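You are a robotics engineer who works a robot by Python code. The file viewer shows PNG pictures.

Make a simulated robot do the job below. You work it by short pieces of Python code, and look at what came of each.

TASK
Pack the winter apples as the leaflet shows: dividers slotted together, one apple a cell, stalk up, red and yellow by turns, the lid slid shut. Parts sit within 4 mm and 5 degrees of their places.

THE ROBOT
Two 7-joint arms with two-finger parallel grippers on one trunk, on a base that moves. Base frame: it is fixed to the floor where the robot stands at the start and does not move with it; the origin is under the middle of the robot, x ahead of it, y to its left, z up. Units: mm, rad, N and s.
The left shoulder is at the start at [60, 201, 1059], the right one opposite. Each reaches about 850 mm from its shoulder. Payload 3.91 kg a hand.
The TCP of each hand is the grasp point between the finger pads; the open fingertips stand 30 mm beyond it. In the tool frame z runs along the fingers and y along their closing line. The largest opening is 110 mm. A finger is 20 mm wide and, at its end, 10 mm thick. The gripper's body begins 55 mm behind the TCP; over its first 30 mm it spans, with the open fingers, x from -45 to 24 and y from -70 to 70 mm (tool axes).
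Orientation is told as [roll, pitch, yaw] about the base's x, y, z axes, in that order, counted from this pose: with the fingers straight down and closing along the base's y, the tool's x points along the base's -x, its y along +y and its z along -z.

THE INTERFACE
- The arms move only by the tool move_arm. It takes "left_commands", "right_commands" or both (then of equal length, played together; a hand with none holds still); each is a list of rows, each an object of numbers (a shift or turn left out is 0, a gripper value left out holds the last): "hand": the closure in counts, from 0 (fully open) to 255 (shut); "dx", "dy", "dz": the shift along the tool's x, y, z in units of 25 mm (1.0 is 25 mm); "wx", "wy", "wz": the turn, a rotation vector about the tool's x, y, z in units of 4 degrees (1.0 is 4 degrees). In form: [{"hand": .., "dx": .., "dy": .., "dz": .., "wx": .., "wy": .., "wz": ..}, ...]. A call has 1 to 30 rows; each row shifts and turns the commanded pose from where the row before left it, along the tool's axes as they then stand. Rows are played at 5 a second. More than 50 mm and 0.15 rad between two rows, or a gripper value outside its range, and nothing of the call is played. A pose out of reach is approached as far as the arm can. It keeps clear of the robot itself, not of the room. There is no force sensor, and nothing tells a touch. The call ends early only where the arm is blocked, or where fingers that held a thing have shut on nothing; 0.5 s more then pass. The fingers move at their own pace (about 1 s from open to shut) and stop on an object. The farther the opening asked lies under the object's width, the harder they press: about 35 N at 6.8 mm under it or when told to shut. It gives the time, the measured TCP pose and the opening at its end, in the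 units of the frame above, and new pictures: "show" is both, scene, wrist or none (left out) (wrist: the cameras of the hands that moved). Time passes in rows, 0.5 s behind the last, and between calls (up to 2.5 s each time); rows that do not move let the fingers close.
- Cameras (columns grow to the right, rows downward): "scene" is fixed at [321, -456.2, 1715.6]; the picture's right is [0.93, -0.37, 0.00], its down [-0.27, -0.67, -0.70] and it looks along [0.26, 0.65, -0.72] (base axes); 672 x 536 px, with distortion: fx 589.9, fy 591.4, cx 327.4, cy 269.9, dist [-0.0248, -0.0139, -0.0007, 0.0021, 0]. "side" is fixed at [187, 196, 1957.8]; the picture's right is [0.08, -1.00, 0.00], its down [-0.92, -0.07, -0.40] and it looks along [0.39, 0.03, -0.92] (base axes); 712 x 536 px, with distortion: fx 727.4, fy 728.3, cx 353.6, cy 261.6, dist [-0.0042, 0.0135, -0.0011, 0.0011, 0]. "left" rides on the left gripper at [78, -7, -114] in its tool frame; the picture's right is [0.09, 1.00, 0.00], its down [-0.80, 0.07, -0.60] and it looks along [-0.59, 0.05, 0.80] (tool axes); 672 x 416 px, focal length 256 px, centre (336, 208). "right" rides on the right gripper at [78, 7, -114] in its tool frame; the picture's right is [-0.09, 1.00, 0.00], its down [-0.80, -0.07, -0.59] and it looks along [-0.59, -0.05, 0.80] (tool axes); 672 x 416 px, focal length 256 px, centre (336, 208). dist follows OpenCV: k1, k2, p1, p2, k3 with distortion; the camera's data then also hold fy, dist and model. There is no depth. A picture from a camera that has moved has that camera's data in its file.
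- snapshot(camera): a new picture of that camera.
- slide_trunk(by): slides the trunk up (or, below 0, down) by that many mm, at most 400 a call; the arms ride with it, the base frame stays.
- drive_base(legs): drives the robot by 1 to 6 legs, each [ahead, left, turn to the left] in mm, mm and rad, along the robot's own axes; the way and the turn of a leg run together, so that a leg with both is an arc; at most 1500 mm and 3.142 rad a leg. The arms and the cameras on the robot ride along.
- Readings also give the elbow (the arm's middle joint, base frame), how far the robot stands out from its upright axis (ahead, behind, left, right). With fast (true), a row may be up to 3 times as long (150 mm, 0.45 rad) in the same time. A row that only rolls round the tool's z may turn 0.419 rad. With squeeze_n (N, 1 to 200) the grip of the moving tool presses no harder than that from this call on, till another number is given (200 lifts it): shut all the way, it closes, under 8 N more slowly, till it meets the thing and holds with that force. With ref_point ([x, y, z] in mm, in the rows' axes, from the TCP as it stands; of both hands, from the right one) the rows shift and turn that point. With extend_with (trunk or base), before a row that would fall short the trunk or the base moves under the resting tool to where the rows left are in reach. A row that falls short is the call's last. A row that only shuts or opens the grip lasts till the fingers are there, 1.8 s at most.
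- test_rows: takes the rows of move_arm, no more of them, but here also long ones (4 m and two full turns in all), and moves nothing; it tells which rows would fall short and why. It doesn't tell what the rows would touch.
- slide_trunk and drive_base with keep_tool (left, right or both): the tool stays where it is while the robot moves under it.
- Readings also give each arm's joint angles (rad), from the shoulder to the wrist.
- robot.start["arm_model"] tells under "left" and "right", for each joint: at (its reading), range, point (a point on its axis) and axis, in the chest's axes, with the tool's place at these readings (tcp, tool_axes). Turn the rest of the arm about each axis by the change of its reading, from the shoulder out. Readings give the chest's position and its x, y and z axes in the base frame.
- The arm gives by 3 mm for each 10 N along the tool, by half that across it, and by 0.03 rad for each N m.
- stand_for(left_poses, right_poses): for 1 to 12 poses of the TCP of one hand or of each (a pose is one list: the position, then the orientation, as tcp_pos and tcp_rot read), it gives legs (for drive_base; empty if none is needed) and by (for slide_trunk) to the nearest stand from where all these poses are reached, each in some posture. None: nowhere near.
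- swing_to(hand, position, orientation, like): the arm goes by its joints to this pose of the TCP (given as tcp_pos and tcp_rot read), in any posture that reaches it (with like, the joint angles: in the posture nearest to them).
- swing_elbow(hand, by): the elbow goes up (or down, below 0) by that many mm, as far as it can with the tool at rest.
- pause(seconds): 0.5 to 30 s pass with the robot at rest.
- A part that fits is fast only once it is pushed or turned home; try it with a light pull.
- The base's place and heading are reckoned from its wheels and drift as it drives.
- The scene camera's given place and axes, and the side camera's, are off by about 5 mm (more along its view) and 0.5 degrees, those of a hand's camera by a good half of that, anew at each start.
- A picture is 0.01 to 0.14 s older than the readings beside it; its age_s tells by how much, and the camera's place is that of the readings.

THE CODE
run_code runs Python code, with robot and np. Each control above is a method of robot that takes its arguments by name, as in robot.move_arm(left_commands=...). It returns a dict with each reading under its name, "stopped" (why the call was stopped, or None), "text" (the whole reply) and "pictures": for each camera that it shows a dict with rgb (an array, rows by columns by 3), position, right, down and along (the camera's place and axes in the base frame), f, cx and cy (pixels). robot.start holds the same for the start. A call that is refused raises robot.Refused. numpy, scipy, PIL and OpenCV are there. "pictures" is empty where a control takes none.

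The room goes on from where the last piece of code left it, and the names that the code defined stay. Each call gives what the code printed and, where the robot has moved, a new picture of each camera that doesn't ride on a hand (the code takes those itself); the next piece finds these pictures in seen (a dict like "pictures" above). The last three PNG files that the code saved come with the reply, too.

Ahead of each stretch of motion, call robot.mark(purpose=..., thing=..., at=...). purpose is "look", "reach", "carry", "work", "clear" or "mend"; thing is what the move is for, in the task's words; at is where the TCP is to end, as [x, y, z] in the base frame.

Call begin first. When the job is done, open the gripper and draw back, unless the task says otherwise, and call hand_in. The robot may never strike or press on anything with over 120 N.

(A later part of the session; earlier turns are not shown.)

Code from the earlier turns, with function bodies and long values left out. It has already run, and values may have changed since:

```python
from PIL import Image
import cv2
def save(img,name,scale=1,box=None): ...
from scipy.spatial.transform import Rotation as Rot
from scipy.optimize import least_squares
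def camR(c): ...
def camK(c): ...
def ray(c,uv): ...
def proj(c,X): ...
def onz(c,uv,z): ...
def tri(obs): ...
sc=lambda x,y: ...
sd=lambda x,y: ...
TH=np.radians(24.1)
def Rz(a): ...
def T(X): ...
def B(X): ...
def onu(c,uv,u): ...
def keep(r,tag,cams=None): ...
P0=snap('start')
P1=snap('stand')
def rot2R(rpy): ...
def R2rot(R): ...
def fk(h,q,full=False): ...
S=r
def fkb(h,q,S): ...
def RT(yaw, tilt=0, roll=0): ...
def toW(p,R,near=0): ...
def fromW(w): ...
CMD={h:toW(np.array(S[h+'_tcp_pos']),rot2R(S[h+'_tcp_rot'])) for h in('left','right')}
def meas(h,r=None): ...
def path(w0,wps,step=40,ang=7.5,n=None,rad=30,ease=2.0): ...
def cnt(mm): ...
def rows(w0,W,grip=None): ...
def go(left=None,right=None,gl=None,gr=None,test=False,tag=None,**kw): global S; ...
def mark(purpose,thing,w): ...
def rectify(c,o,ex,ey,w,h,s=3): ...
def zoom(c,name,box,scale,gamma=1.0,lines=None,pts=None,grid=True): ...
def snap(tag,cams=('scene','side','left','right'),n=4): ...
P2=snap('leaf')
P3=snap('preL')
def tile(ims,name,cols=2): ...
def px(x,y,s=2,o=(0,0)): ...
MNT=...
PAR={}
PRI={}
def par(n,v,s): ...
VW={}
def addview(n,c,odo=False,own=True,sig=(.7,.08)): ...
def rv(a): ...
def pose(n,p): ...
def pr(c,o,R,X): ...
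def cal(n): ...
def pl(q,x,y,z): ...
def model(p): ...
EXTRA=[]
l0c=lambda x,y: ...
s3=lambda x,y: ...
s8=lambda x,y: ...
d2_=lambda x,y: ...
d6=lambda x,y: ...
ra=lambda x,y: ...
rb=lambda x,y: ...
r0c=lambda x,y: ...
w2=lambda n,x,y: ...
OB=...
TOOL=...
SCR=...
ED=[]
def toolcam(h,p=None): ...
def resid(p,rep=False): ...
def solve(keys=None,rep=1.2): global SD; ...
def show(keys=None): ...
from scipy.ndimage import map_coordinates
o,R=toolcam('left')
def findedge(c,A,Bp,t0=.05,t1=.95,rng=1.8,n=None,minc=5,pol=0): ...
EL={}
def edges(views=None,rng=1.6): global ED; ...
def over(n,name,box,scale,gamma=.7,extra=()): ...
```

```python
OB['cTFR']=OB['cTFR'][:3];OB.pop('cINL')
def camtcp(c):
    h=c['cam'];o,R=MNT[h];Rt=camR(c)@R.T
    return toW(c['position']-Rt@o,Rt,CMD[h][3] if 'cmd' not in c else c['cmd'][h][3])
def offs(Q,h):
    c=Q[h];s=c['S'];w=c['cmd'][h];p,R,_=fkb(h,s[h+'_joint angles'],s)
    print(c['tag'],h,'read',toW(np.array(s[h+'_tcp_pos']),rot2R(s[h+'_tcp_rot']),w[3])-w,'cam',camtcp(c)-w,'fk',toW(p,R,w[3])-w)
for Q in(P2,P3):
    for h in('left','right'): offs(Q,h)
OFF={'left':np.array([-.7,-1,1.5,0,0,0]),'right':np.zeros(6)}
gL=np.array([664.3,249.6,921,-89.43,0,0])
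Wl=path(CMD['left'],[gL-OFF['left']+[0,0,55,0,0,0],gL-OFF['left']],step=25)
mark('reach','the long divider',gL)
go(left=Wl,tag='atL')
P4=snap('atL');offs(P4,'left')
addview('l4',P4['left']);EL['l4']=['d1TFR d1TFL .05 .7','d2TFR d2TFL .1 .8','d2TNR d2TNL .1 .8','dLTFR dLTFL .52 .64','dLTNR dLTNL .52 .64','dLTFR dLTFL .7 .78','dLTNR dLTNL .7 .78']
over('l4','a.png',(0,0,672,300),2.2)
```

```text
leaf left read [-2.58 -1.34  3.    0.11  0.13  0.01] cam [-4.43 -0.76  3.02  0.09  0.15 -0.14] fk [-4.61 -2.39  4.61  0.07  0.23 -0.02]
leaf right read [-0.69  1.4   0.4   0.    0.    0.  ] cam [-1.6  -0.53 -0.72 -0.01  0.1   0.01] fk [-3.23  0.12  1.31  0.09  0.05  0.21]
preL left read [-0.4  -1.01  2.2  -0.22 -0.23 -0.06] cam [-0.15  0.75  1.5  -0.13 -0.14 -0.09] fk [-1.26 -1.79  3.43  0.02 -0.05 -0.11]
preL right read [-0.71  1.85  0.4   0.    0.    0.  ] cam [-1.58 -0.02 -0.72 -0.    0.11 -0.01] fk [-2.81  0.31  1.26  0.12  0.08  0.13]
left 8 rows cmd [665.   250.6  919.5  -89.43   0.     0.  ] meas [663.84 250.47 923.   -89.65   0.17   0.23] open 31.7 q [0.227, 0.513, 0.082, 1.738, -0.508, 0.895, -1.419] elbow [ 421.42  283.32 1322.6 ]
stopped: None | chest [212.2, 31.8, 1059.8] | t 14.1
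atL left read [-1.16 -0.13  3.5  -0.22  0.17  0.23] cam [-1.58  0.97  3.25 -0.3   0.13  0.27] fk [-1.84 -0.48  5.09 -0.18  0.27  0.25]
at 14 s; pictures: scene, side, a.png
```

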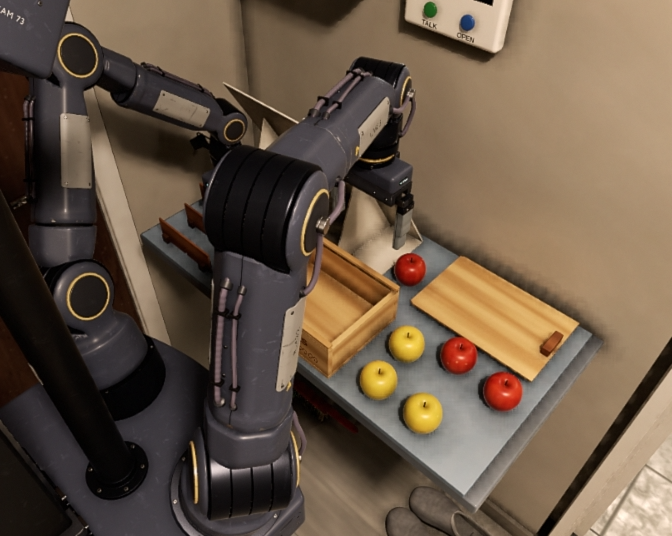

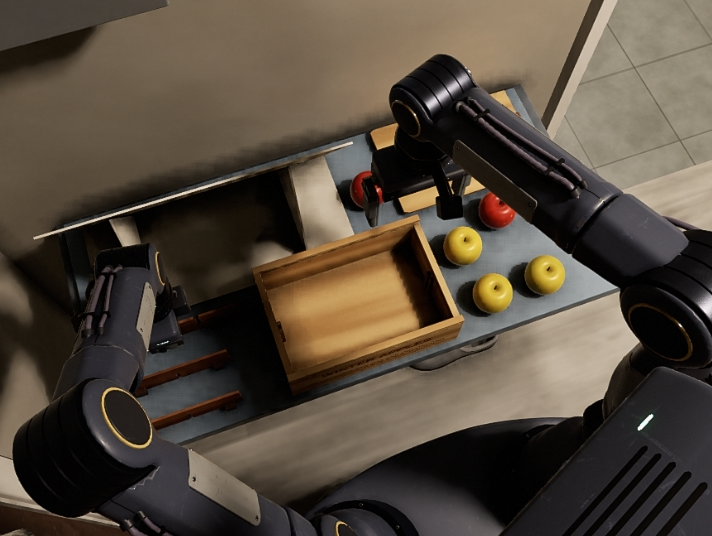

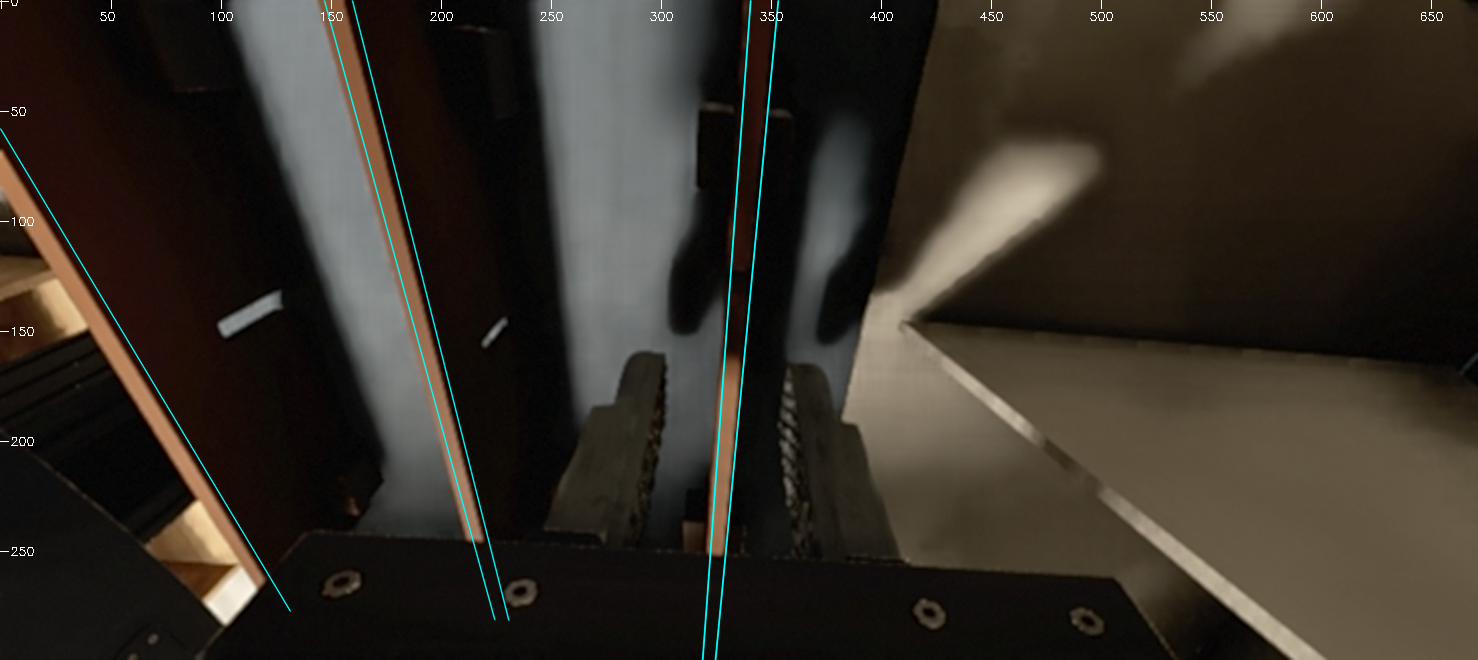

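```python
FKO={'left':np.array([-1.1,-1.0,1.6,.08,.1,0]),'right':np.array([-2.2,-.2,1.1,.1,0,.15])}
def best(c):
    h=c['cam'];s=c['S'];w=c['cmd'][h];p,R,_=fkb(h,s[h+'_joint angles'],s)
    return (toW(np.array(s[h+'_tcp_pos']),rot2R(s[h+'_tcp_rot']),w[3])+camtcp(c)+toW(p,R,w[3])-FKO[h])/3
def RW(w): return Rz(TH).T@RT(*w[3:6])
def addhand(n,c,sig=(.5,.07)):
    addview(n,c,sig=sig);w=best(c);o,R=MNT[c['cam']];VW[n]['w']=w;VW[n]['p']=w[:3]+RW(w)@o;VW[n]['R']=RW(w)@R
def tcpof(n,p=None):
    p=p or PAR;h=VW[n]['c']['cam'];o,R=pose(n,p);ot,Rt=toolcam(h,p);Q=R@Rt.T
    return o-Q@ot,Q
def wof(n):
    o,Q=tcpof(n);return toW(B(o),Rz(TH)@Q,VW[n]['w'][3])
for n,c in(('l2',P2['left']),('l3',P3['left']),('l4',P4['left']),('r2',P2['right'])): addhand(n,c)
OB['gus'].append(('l4',px(901,321,2.2),1.))
def stripe(n,k,t0,t1,rng=7):
    # both edges of a bright top edge, found by polarity
    M=model(PAR);c=cal(n);out=[]
    for a in 'NF':
        A,Bp=M[k+'T'+a+'R'],M[k+'T'+a+'L'];mid=M[k+'TR']+(t0+t1)/2*(M[k+'TL']-M[k+'TR'])
        r_,nn=findedge(c,A,Bp,t0,t1,rng=rng)
        pol=np.sign((proj(c,B(mid))[0]-proj(c,B(A+(t0+t1)/2*(Bp-A)))[0])@nn)
        r_,nn=findedge(c,A,Bp,t0,t1,rng=rng,pol=pol)
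        print(n,k,a,len(r_),r_[:,4].mean().round(2),r_[:,4].std().round(2))
        out.append((n,k+'T'+a+'R',k+'T'+a+'L',r_[:,0],r_[:,1:3],nn,np.sqrt(min(1,3/len(r_)))/.2))
    return out
ED=[e for e in ED if e[0]!='l4']+stripe('l4','d1',.35,.58)+stripe('l4','d2',.2,.9)+stripe('l4','dL',.36,.55)
solve()
tile([zoom(P4['left'],None,(300,0,380,130),7,.4,pts=proj(cal('l4'),B([pl(PAR['dL'],0,y,919.4) for y in (38.5,44)]))),zoom(P4['left'],None,(80,110,240,175),5,.6)],'a.png')
show(['m_left','zt','crate','cd','dL','d1','d2','dd','e_l3','e_l4','pad']);print(wof('l4'))
```

```text
l4 d1 N 14 -3.26 0.12
l4 d1 F 15 -2.9 0.21
l4 d2 N 30 -1.7 1.31
l4 d2 F 30 -2.21 0.4
l4 dL N 13 -0.74 0.3
l4 dL F 13 -0.28 0.11
cost 289.3492837370073 1494
cTNL l1 [-1.27  0.82]
cBNR r0 [-0.18 -1.33]
gus sd0 [1.9  0.02]
gus l3 [-1.46 -0.22]
gus l4 [ 1.58 -0.33]
matNL l1 [-0.02 -1.85]
left tool 1.13 0.4
right tool 0.57 0.23
edge l0 cTFL cTFR 3 0.46 0.09
edge l0 cIFL cIFR 4 -0.79 0.66
edge r0 cBNL cBNR 21 -0.06 0.45
edge r2 cIFR cIFL 27 0.38 0.49
edge sd0 cBNR cBNL 16 -0.4 0.52
edge l4 d2TNR d2TNL 30 -0.45 1.38
m_left [ 3.24 -2.83  5.64  0.13  0.38  0.28] +- [0.14 0.44 0.58 0.06 0.05 0.05]
zt [873.58] +- [0.92]
crate [607.43 -25.54   0.58] +- [0.38 0.47 0.07]
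cd [ 90.43 132.9   85.68  10.4   10.37  73.79   7.67] +- [0.16 0.23 0.3  0.12 0.11 0.54 0.36]
dL [664.23 248.95   0.56] +- [0.32 0.48 0.08]
d1 [534.93 258.11   0.63] +- [0.36 0.53 0.1 ]
d2 [599.44 258.91   0.63] +- [0.32 0.55 0.09]
dd [121.65  79.64  47.15   2.13  40.88   3.5 ] +- [ 0.71  0.28  0.26  0.02  0.32 10.  ]
e_l3 [-0.    0.09 -0.43  0.02 -0.    0.09] +- [0.35 0.42 0.33 0.06 0.06 0.05]
e_l4 [ 0.16  0.25 -0.18  0.02 -0.01  0.03] +- [0.33 0.45 0.37 0.06 0.06 0.06]
pad [ 9.5  29.18] +- [0.09 0.67]
[664.07 251.34 922.7  -89.66   0.17   0.27]
at 14 s; pictures: a.png
```

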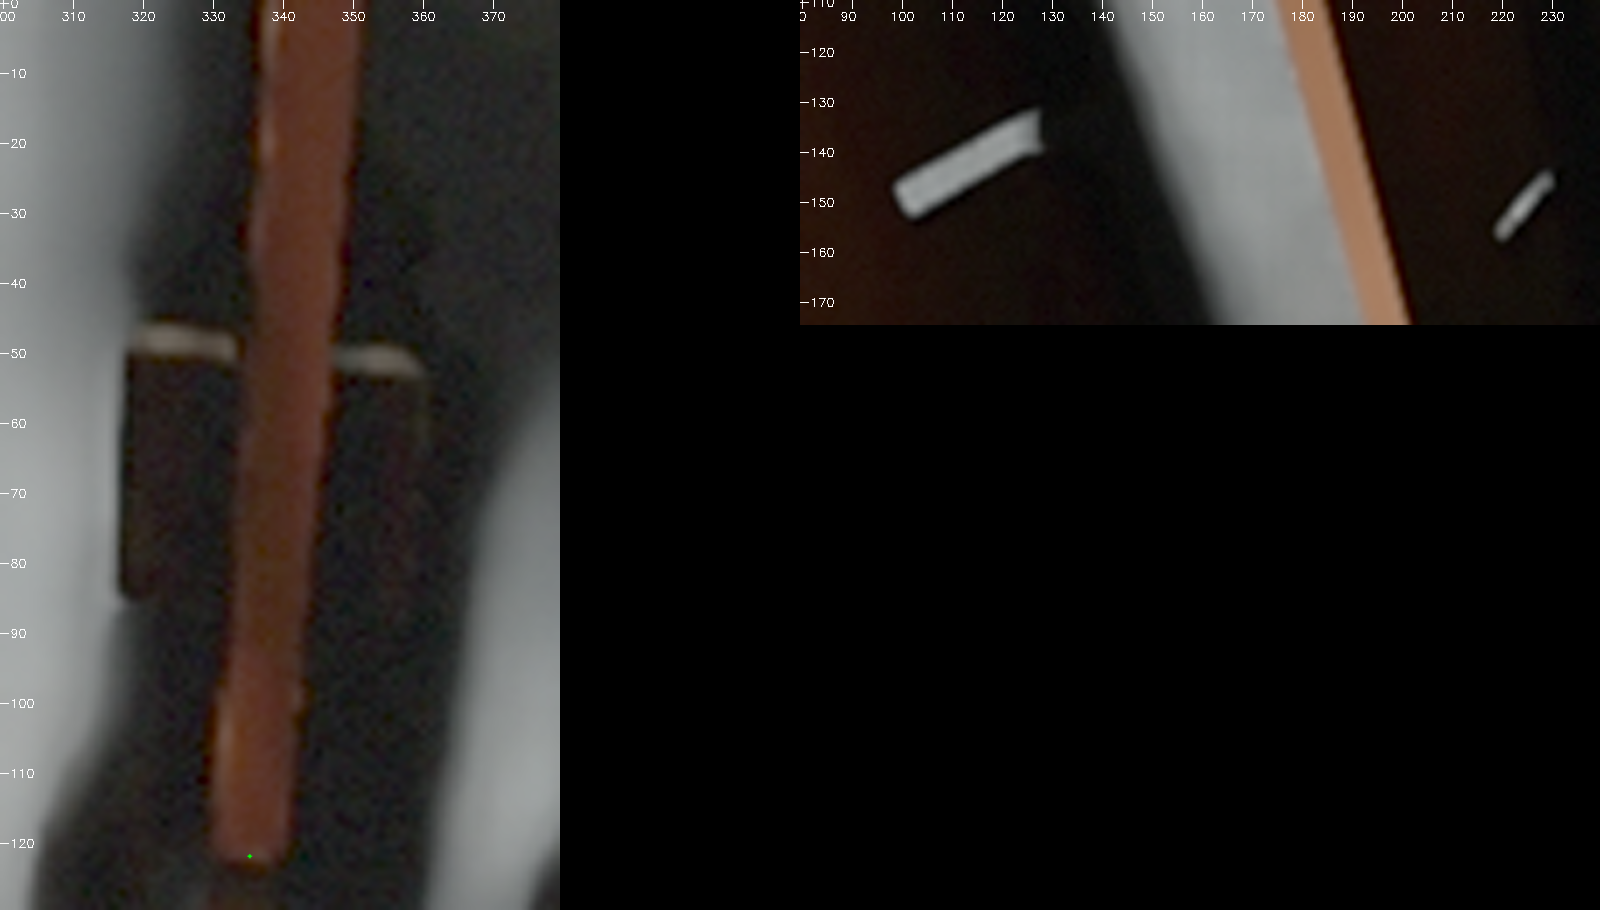

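```python
ED=[e for e in ED if not(e[0]=='l4' and e[1]=='d2TNR')]
def grip(h,mm,**kw):
    global S
    S=robot.move_arm(**{h+'_commands':[{'hand':cnt(mm)}]},**kw);print(h,'opening',S[h+'_opening'],'meas',meas(h),S['stopped'])
grip('left',0)
P4b=snap('gripL',('left',))
Wl=path(CMD['left'],[CMD['left']+[0,0,112,0,0,0],[612,130,1027,-89.3,0,0],[608.2,42,1017,-89.3,0,0]],step=32,rad=[22,50])
Wr=path(CMD['right'],[[603,-213,1045,-45,0,0]],step=25,ang=7)
go(left=Wl,right=Wr,test=True)
print(Wl[:7])
```

```text
left opening 3.5 meas [664.15 250.44 923.1  -89.65   0.17   0.23] None
13 every row is in reach
[[ 665.    250.6   926.83  -89.43    0.      0.  ]
 [ 665.    250.6   948.84  -89.43    0.      0.  ]
 [ 665.    250.6   978.17  -89.43    0.      0.  ]
 [ 665.    250.6  1007.51  -89.43    0.      0.  ]
 [ 659.36  237.76 1030.09  -89.42    0.      0.  ]
 [ 647.58  210.96 1030.02  -89.39    0.      0.  ]
 [ 635.78  184.12 1029.02  -89.36    0.      0.  ]]
at 15 s; pictures: scene, side
```

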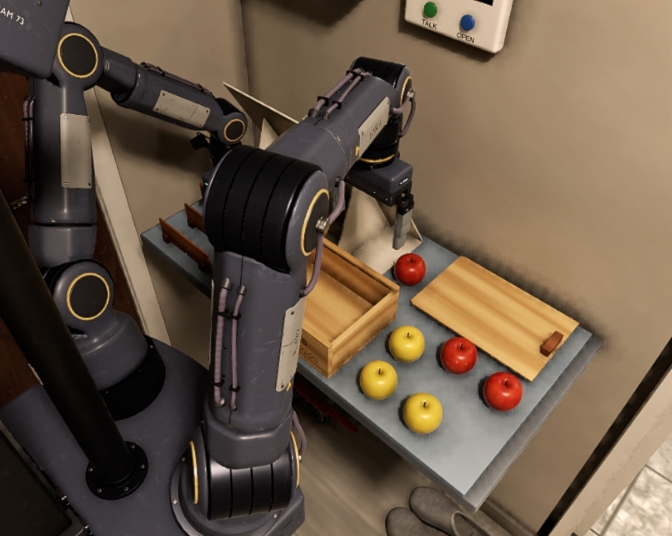

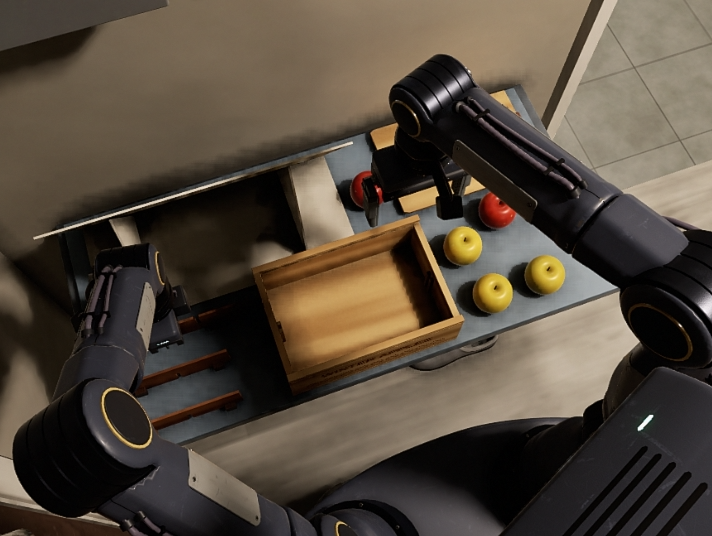

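```python
mark('carry','the long divider',[607.4,-23.1,930.5])
go(left=Wl,right=Wr,gr={1:84},tag='overC')
P5=snap('overC');offs(P5,'left');offs(P5,'right')
addhand('l5',P5['left']);addhand('r5',P5['right'])
RIM=['cTNL cTFL','cTFL cTFR','cTNL cTNR','cINL cIFL','cIFL cIFR','cINL cINR','cEN cEF','cEiN cEiF','cGNL cGNR','cGFL cGFR']
over('l5','a.png',(0,0,672,300),2.2,.55,RIM)
over('r5','b.png',(0,0,672,300),2.2,.7,RIM)
```

```text
left 13 rows cmd [ 608.2   42.  1017.   -89.3    0.     0. ] meas [ 608.67   41.91 1019.1   -89.65    0.11    0.23] open 3.2 q [-0.225, 0.417, 0.267, 1.833, -0.471, 1.122, -0.85] elbow [ 391.93  223.77 1361.3 ]
right 13 rows cmd [ 603. -213. 1045.  -45.    0.    0.] meas [ 601.75 -212.1  1045.4   -44.96   -0.08    0.08] open 84.1 q [-1.033, 0.347, -0.895, 1.876, -0.086, 1.1, 1.005] elbow [ 324.98 -275.62 1391.7 ]
stopped: None | chest [212.5, 32.0, 1060.1] | t 18.3
overC left read [ 0.47 -0.09  2.1  -0.35  0.11  0.23] cam [-0.63  0.79  0.76 -0.3   0.07  0.26] fk [-1.03 -0.06  3.45 -0.22  0.12  0.27]
overC right read [-1.25  0.9   0.4   0.04 -0.08  0.08] cam [-1.23  0.86 -0.33 -0.06  0.03  0.05] fk [-2.07  0.71  1.69  0.1   0.1   0.07]
at 18 s; pictures: scene, side, a.png, b.png
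```

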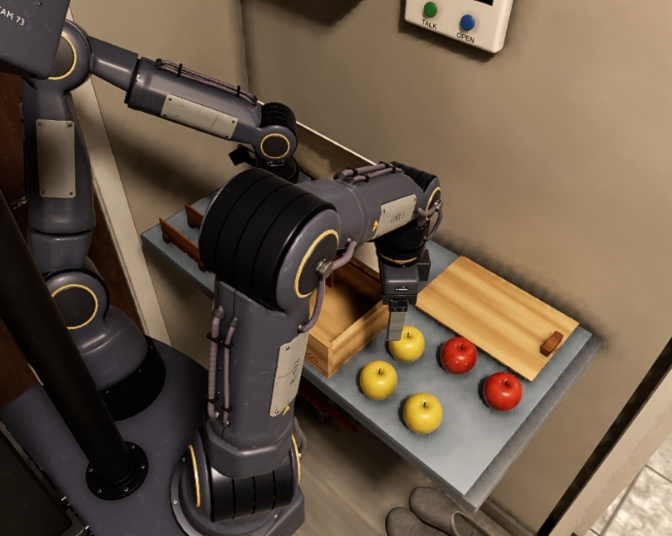

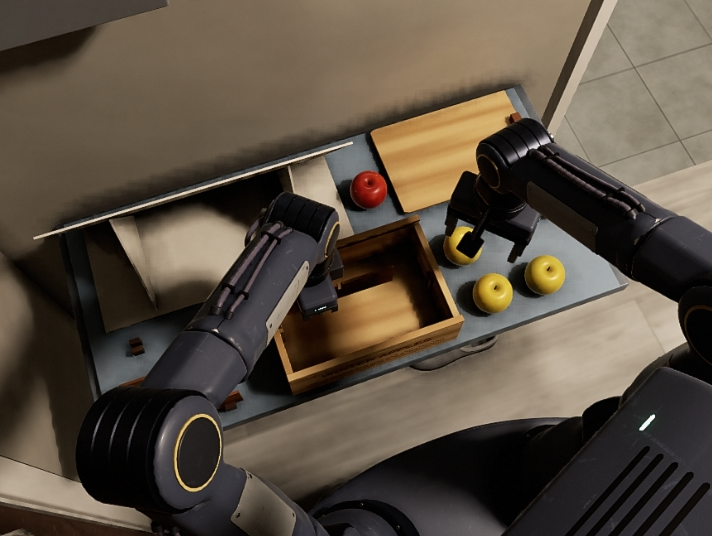

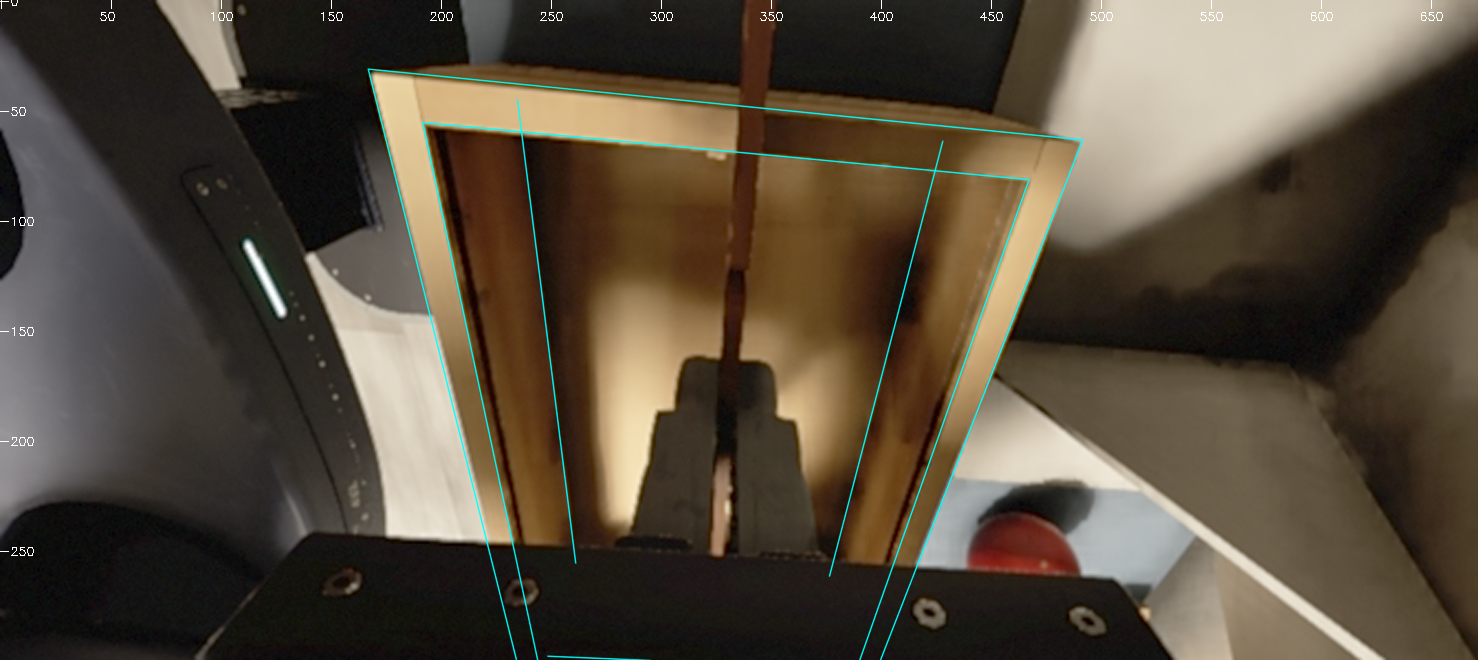

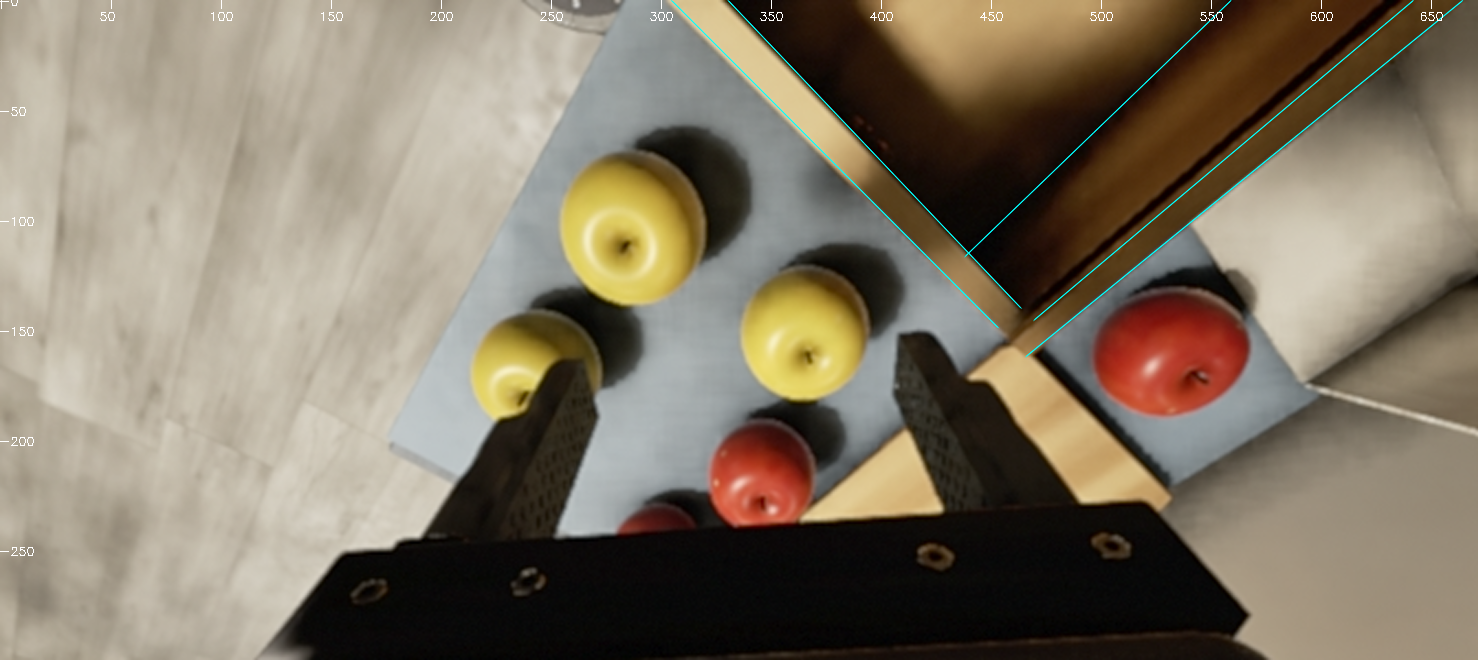

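```python
EL['l5']=['cTNL cTFL .01 .5','cINL cIFL .03 .42','cTNL cTNR .01 .6','cTFL cTFR .01 .6','cINL cINR .01 .35','cIFL cIFR .3 .6']
EL['r5']=['cEN cEF .05 .9','cEiN cEiF .05 .9','cTFR cTFL .05 .55','lidNR lidNL .3 .5','lidNL lidFL .15 .9']
edges(['l5','r5'],2);solve(rep=1.5)
show(['m_left','m_right','armR','zt','crate','cd','dL','d1','d2','dd','e_l4','e_l5','e_r5','pad']);print(wof('l4'),wof('l5'),wof('r5'))
def toolview(c):
    h=c['cam'];o,R=toolcam(h);q=dict(c);R=Rz(TH)@R;q.update(position=B(o),right=R[:,0],down=R[:,1],along=R[:,2]);return q
o4,Q4=tcpof('l4');zt=PAR['zt'][0];ztop=zt+PAR['dd'][2]
inh=lambda X:(np.array(X)-o4)@Q4
print('in hand',inh(pl(PAR['dL'],0,0,ztop)),inh(pl(PAR['dL'],0,100,ztop)))
zz=inh(pl(PAR['dL'],0,60,ztop))[2]
ln=[(np.array([44,y,zz]),np.array([90,y,zz])) for y in(-2,2)]
tile([zoom(toolview(c),None,(300,0,370,260),5,.45,lines=ln) for c in (P4['left'],P4b['left'],P5['left'])]+[zoom(P5['left'],None,(300,0,370,260),5,.45)],'a.png',4)
tile([zoom(P1['left'],None,(35,85,95,130),12,.55),zoom(P2['right'],None,(495,20,555,65),12,.7),zoom(P0['right'],None,(610,105,670,150),12,.7),zoom(P5['right'],None,(365,35,425,80),12,.4)],'b.png')
```

```text
cost 271.95965181354444 1697
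cTNL l1 [-1.7   0.79]
gus sd0 [1.84 0.06]
gus l4 [ 1.66 -0.13]
matNL l1 [-0.11 -1.93]
left tool 1.15 0.38
right tool 0.61 0.23
edge l0 cTFL cTFR 3 0.61 0.09
edge l0 cIFL cIFR 4 -0.8 0.66
edge r0 cBNL cBNR 21 -0.09 0.48
edge r2 cIFR cIFL 27 0.58 0.48
edge sd0 cBNR cBNL 16 -0.38 0.5
edge r5 cEN cEF 23 0.02 0.43
m_left [ 3.24 -3.21  5.47 -0.    0.39  0.25] +- [0.13 0.43 0.58 0.06 0.05 0.05]
m_right [-0.89  1.13  5.21  0.1   0.15 -0.05] +- [0.2  0.44 0.58 0.07 0.07 0.05]
armR [-0.4   0.95  0.08] +- [0.47 0.51 0.45]
zt [873.64] +- [0.88]
crate [607.54 -25.94   0.68] +- [0.32 0.38 0.06]
cd [ 90.35 132.74  85.71  10.03  10.16  73.66   7.49] +- [0.15 0.21 0.29 0.07 0.06 0.52 0.35]
dL [664.34 248.68   0.61] +- [0.3  0.46 0.07]
d1 [534.91 257.61   0.63] +- [0.33 0.49 0.09]
d2 [599.46 258.48   0.7 ] +- [0.29 0.51 0.09]
dd [121.56  79.64  46.9    2.16  40.94   3.5 ] +- [ 0.7   0.28  0.26  0.03  0.32 10.  ]
e_l4 [ 0.32  0.18 -0.38  0.02  0.    0.02] +- [0.31 0.45 0.34 0.06 0.06 0.06]
e_l5 [-0.28  0.36  0.37 -0.08  0.03 -0.01] +- [0.33 0.34 0.3  0.06 0.06 0.05]
e_r5 [-0.06  0.44 -0.14 -0.03 -0.03 -0.03] +- [0.42 0.37 0.45 0.06 0.06 0.05]
pad [ 9.53 29.18] +- [0.09 0.67]
[664.18 251.27 922.5  -89.66   0.15   0.27] [ 607.83   42.76 1019.05  -89.62    0.04    0.17] [ 601.78 -210.81 1045.21  -45.04    0.04   -0.02]
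in hand [-2.6   0.13  1.95] [97.4  -0.35  2.42]
at 18 s; pictures: a.png, b.png
```

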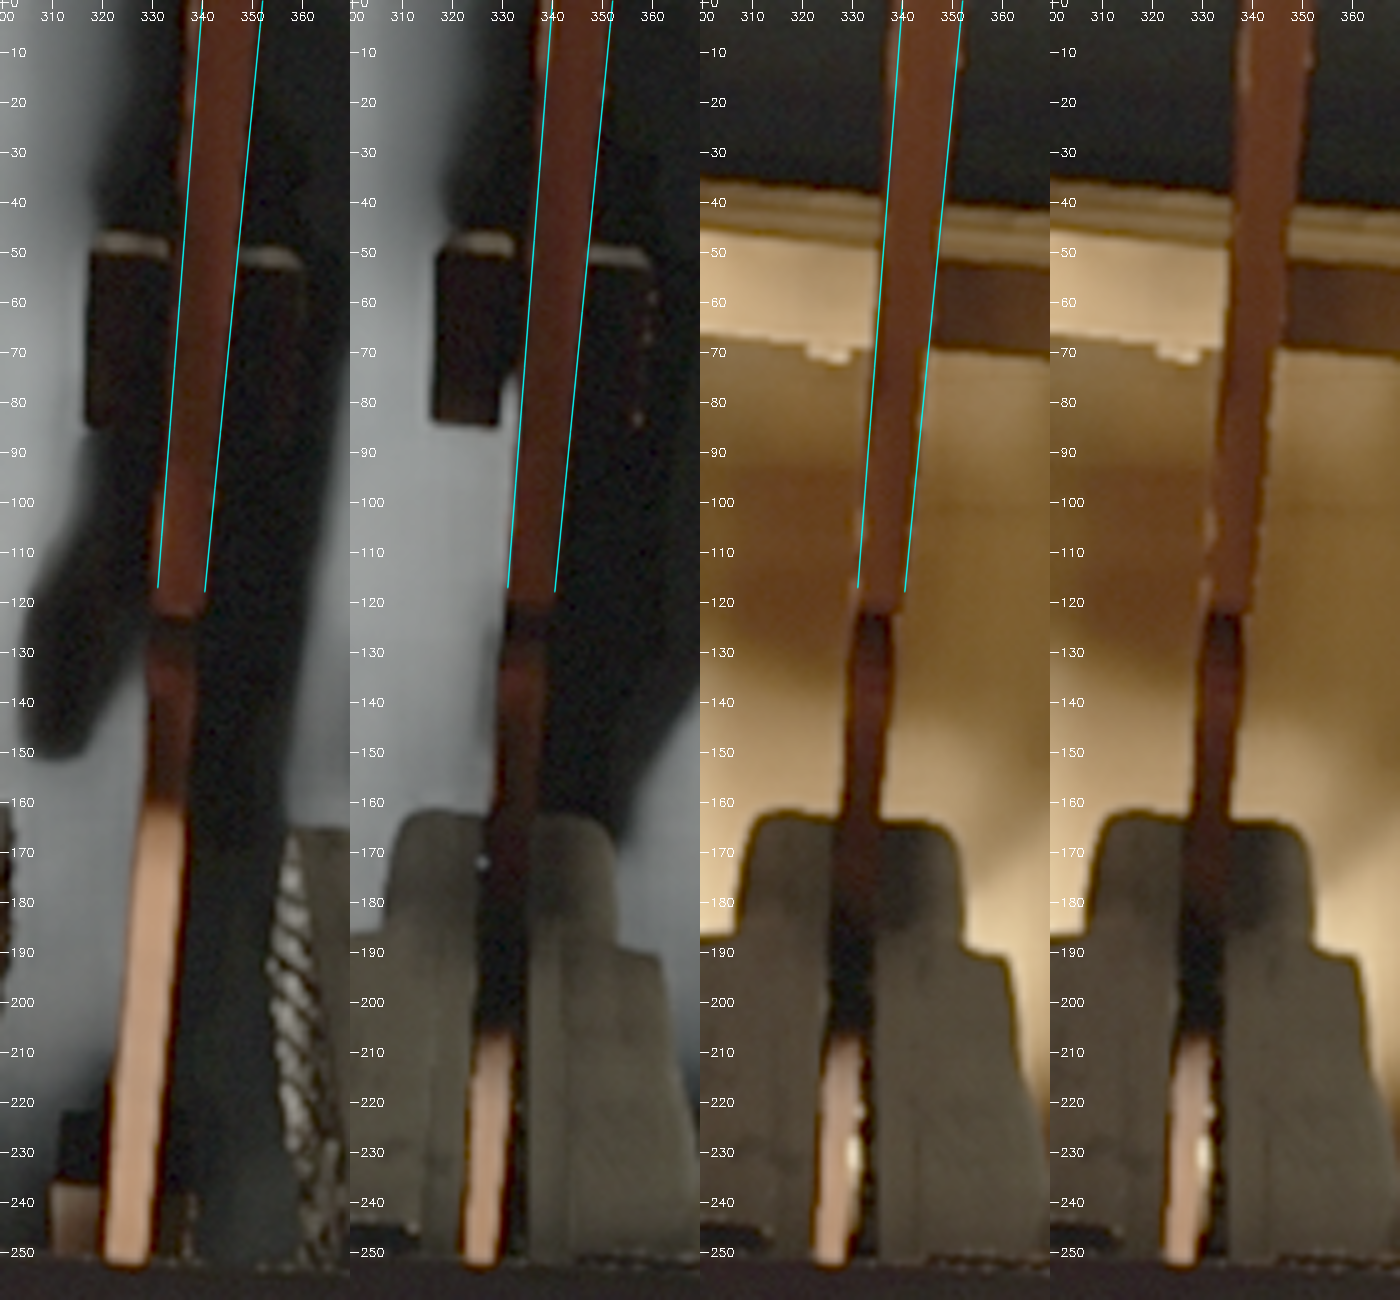

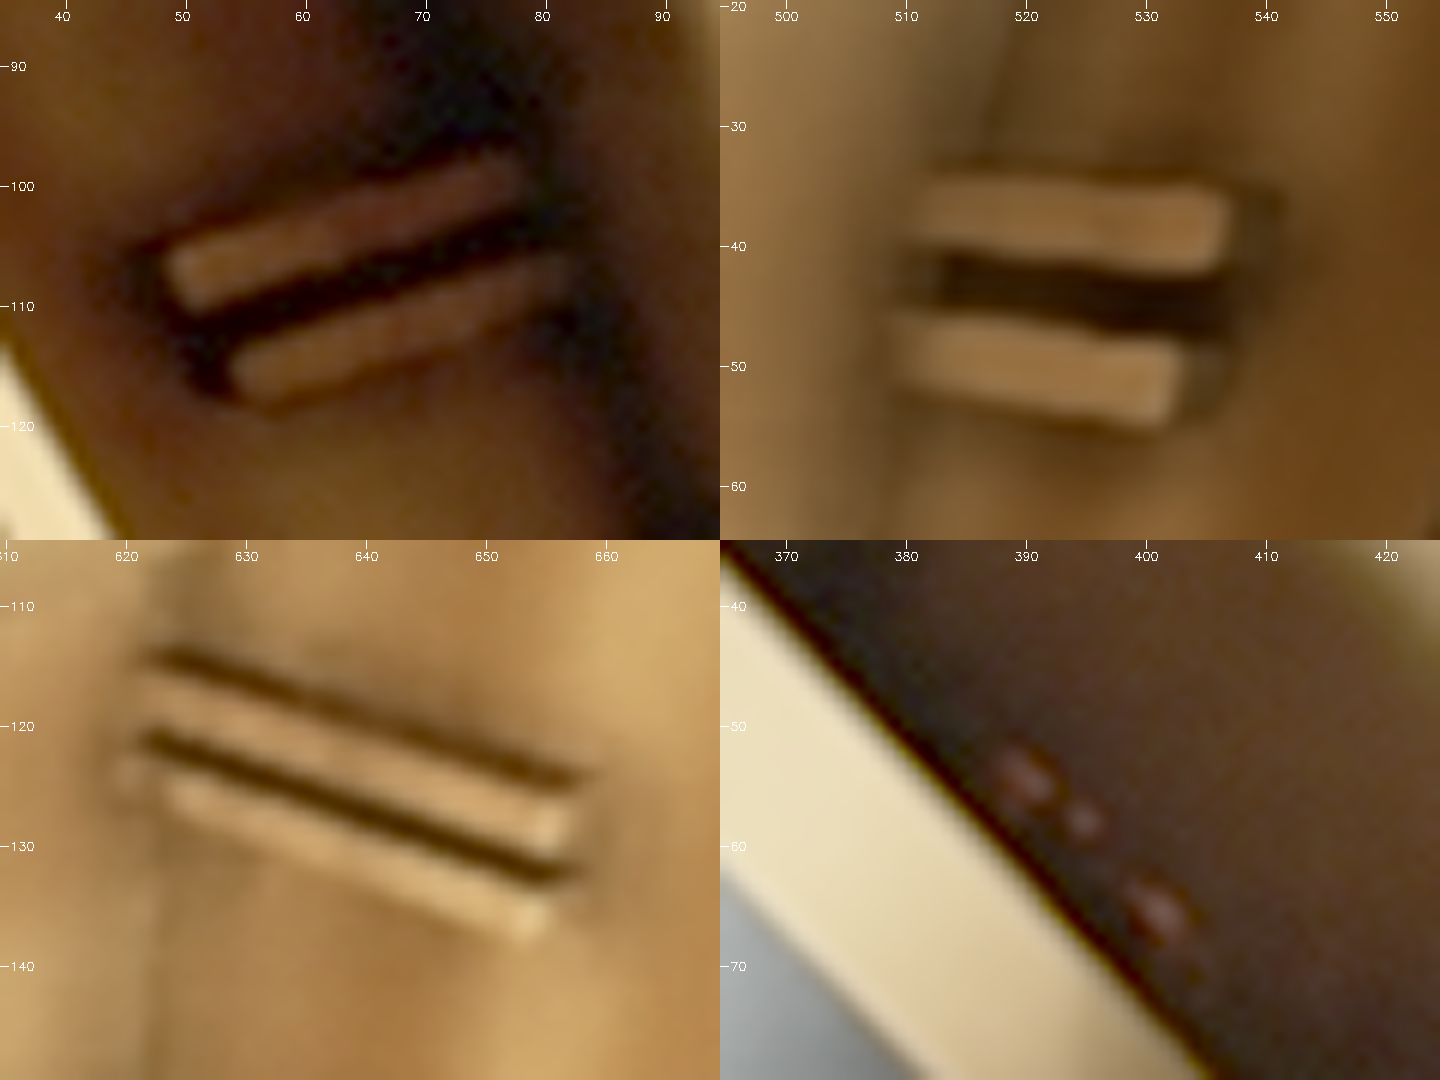

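```python
def onv(c,uv,v):
    o,d=ray(c,uv);o=T(o);d=T(d);return o+d*(v-o[1])/d[1]
def toC(X,q=None):
    q=PAR['crate'] if q is None else q;return (np.array(X)-[q[0],q[1],0])@Rz(np.radians(q[2]))
for uv in [(537,34.7),(536,42.3),(533,47.7),(532,55.3)]: print(toC(onv(cal('r2'),uv,91.7)))
for uv in [(48,104.8),(51,110.6),(53.3,114),(56.5,119)]: print(toC(onv(cal('l1'),uv,-143.5)))
OFF['left']=np.array([-.5,.75,2.4,-.3,.05,.2])
tg=np.array([607.4,-24.1,1000,-89.59,.05,.27])
Wl=path(CMD['left'],[tg-OFF['left']+[0,0,19,0,0,0],tg-OFF['left']],step=14,rad=7,ease=1.5)
print(Wl[:,:3])
go(left=Wl,tag='rim')
P6=snap('rim');offs(P6,'left')
addhand('l6',P6['left']);addhand('r6',P6['right'])
EL['l6']=['cTNL cTNR .2 .75','cTFL cTFR .2 .75','cINL cINR .2 .5','cIFL cIFR .3 .7']
EL['r6']=EL['r5']
edges(['l6','r6'],2);solve(['e_l6','e_r6'],rep=3);print(wof('l6'),wof('r6'))
HL=[inh(pl(PAR['dL'],x,y,z)) for x in(-2,2) for y in(-121.56,121.56) for z in(zt,ztop)]
def boxlines(C): return [(C[i],C[j]) for i in range(8) for j in range(i) if bin(i^j).count('1')==1]
def held(n,H): o,Q=tcpof(n);return np.array(H)@Q.T+o
print(toC(held('l6',HL)))
over('l6','a.png',(0,0,672,300),2.2,.55)
tile([zoom(cal('r6'),None,(370,0,490,110),6,.45,lines=l) for l in(None,boxlines(held('l6',HL)))],'b.png')
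```

```text
[ -9.28 117.76 927.83]
[ -2.78 117.69 930.24]
[  2.16 117.63 928.26]
[  8.9  117.55 930.73]
[  -9.66 -117.45  928.94]
[  -2.18 -117.54  929.08]
[   2.5  -117.59  928.46]
[   9.46 -117.68  927.76]
[[ 608.18   37.84 1016.98]
 [ 608.13   25.36 1016.9 ]
 [ 608.07   12.87 1016.83]
 [ 608.01    0.39 1016.75]
 [ 607.96  -12.09 1016.68]
 [ 607.9   -23.74 1014.04]
 [ 607.9   -24.85 1001.76]
 [ 607.9   -24.85  997.6 ]]
left 8 rows cmd [607.9  -24.85 997.6  -89.29   0.     0.07] meas [606.82 -24.19 998.1  -89.65   0.11   0.34] open 3.2 q [-0.354, 0.562, 0.279, 1.777, -0.497, 1.089, -0.682] elbow [ 431.9   185.51 1347.3 ]
stopped: None | chest [212.6, 31.8, 1060.1] | t 20.3
rim left read [-1.08  0.66  0.5  -0.36  0.11  0.27] cam [-1.24 -0.1   0.62 -0.29  0.09  0.22] fk [-1.68 -0.17  2.57 -0.23  0.03  0.17]
cost 316.9429258131088 1767
left tool 1.15 0.38
right tool 0.61 0.23
edge l0 cTFL cTFR 3 0.61 0.09
edge l0 cIFL cIFR 4 -0.8 0.66
edge r0 cBNL cBNR 21 -0.09 0.48
edge r2 cIFR cIFL 27 0.58 0.48
edge sd0 cBNR cBNL 16 -0.38 0.5
edge r5 cEN cEF 23 0.02 0.43
edge l6 cTNL cTNR 28 -0.04 1.21
edge r6 cEN cEF 24 0.05 0.42
edge r6 lidNR lidNL 4 0.33 0.47
[607.   -24.4  999.26 -89.52   0.05   0.29] [ 601.45 -210.76 1045.63  -45.02    0.04   -0.04]
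[[  -2.33 -122.59  950.37]
 [  -2.24 -122.6   997.27]
 [  -2.65  120.53  950.43]
 [  -2.57  120.52  997.33]
 [   1.67 -122.58  950.36]
 [   1.76 -122.59  997.26]
 [   1.35  120.54  950.42]
 [   1.43  120.53  997.32]]
at 20 s; pictures: scene, side, a.png, b.png
```

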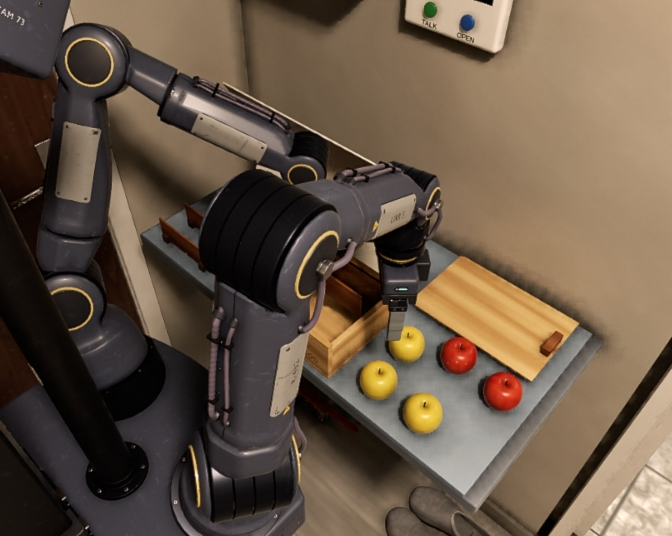

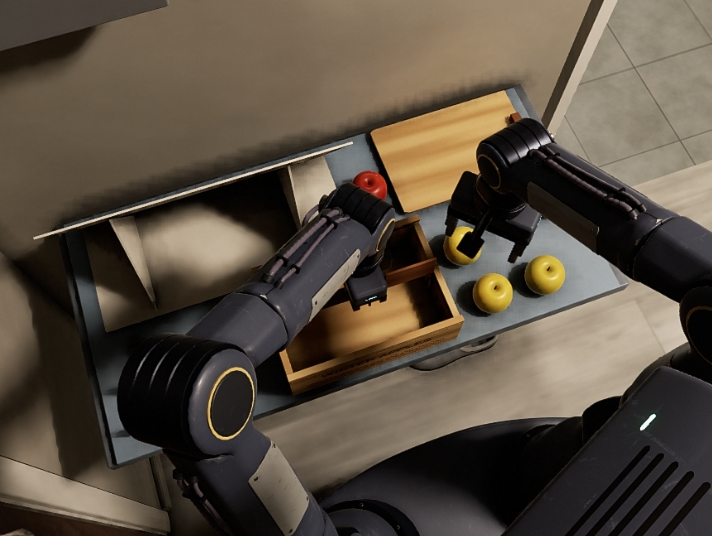

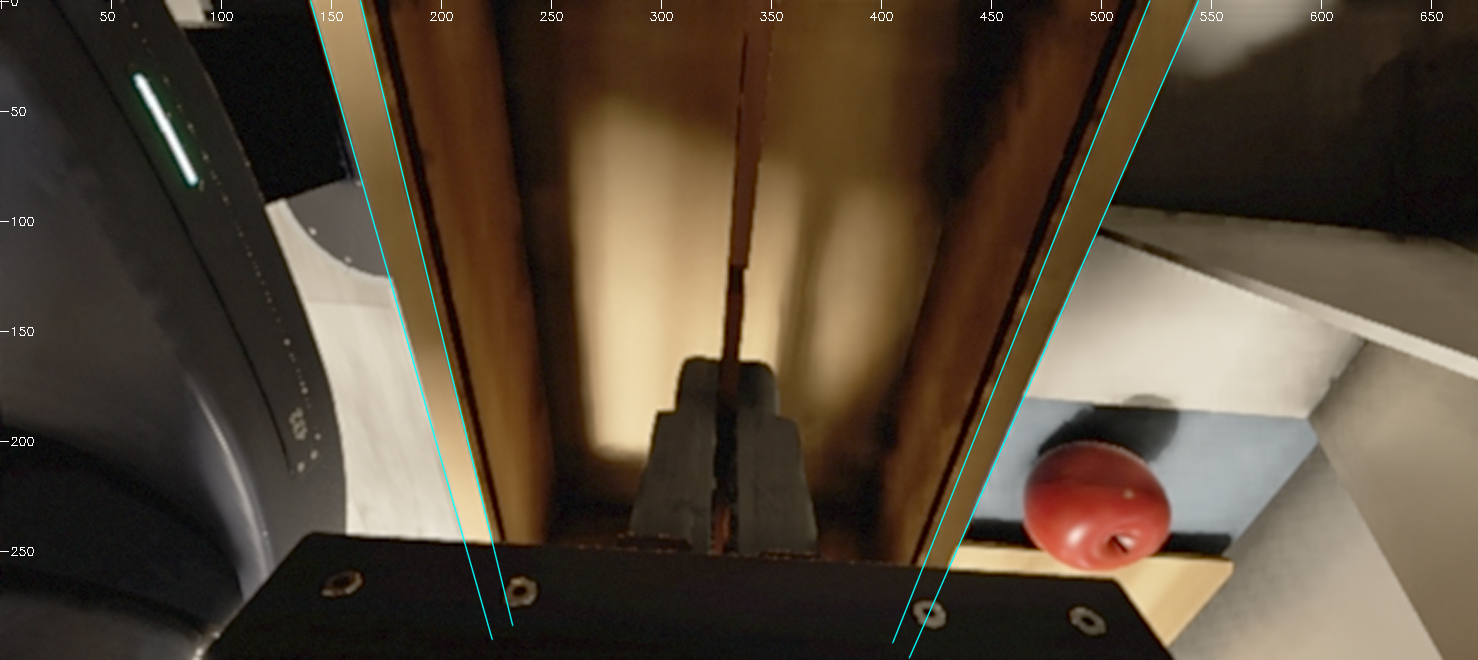

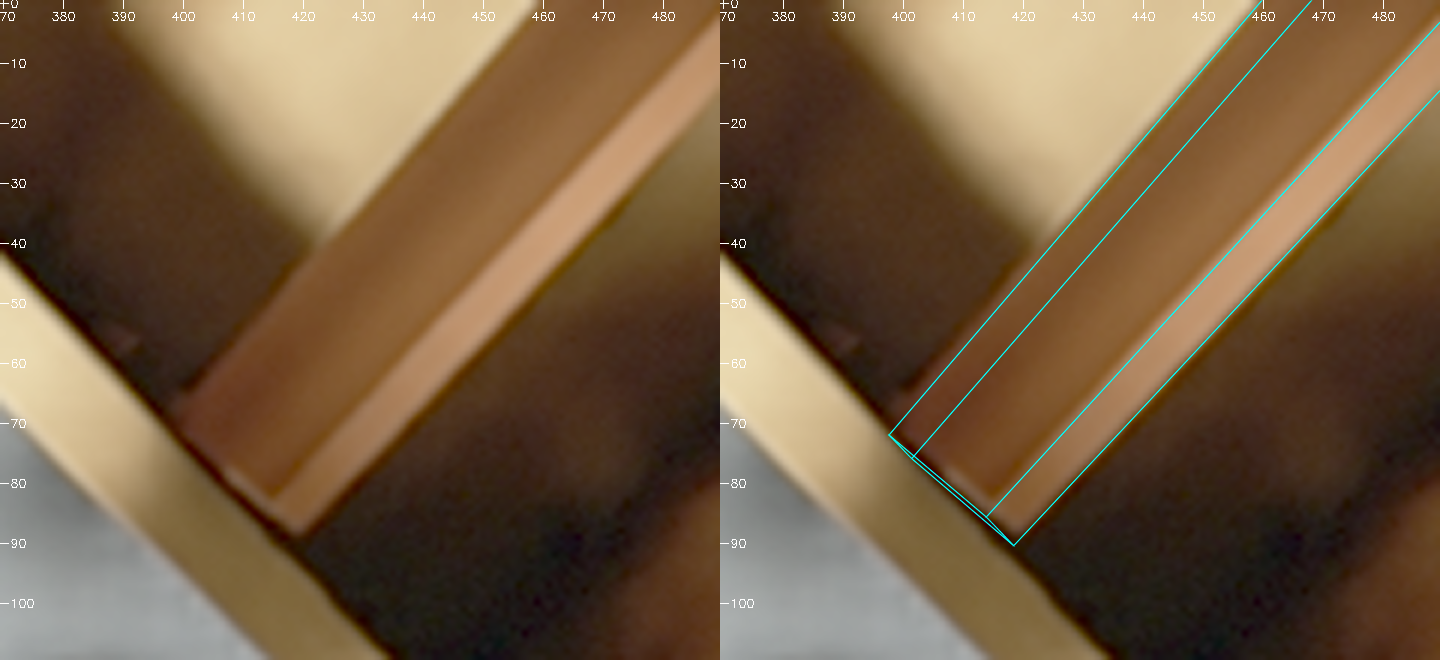

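```python
import io,contextlib
def qsolve(keys,views=None):
    f=io.StringIO()
    with contextlib.redirect_stdout(f): solve(keys,rep=1.5)
    for l in f.getvalue().splitlines():
        if l.startswith('cost') or any(' %s '%v in l for v in (views or [])): print(l)
EL['l6']=['cTNL cTNR .2 .28','cTNL cTNR .42 .52','cTFL cTFR .2 .75','cINL cINR .2 .5','cIFL cIFR .3 .7']
edges(['l6'],1.5);qsolve(['e_l6'],['l6']);print(wof('l6'),toC(held('l6',HL)).reshape(2,2,2,3).mean((0,2)))
w=CMD['left']+[.75,.7,0,-.05,0,0]
Wl=np.array([w+[0,0,-d,0,0,0] for d in(1,6,12,17,21,24.5,27)])
go(left=Wl,tag='enter')
P7=snap('enter');offs(P7,'left')
addhand('l7',P7['left']);addhand('r7',P7['right']);EL['l7']=EL['l6'];EL['r7']=EL['r5']
edges(['l7','r7'],2.5);qsolve(['e_l7','e_r7'],['l7','r7']);print(wof('l7'),toC(held('l7',HL)).reshape(2,2,2,3).mean((0,2)))
tile([zoom(cal('r7'),None,(360,0,480,110),6,.45,lines=l) for l in(None,boxlines(held('l7',HL)))],'b.png')
tile([zoom(c,None,(300,0,370,260),4,.45) for c in (P6['left'],P7['left'])],'a.png',2)
```

```text
cost 292.1398414256673 1748
edge l6 cTNL cTNR 8 0.52 0.08
[606.89 -24.61 999.45 -89.65   0.03   0.17] [[  -0.68 -122.85  974.25]
 [  -0.46  120.27  973.84]]
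left 7 rows cmd [608.65 -24.15 970.6  -89.34   0.     0.07] meas [608.33 -24.98 973.9  -89.65   0.05   0.69] open 3.4 q [-0.333, 0.609, 0.288, 1.805, -0.548, 1.031, -0.642] elbow [ 445.47  185.25 1344.9 ]
stopped: None | chest [213.0, 31.3, 1059.3] | t 21.9
enter left read [-0.32 -0.83  3.3  -0.31  0.05  0.62] cam [-1.07 -1.21  2.06 -0.26  0.11  0.71] fk [-1.65 -2.18  3.94 -0.22  0.18  0.6 ]
cost 328.7339062945615 1922
edge l7 cTNL cTNR 3 0.44 0.08
edge l7 cINL cINR 27 -0.45 0.25
[608.06 -25.42 974.67 -89.63   0.05   0.61] [[   0.53 -123.47  948.51]
 [   0.68  119.64  949.97]]
at 22 s; pictures: scene, side, b.png, a.png
```

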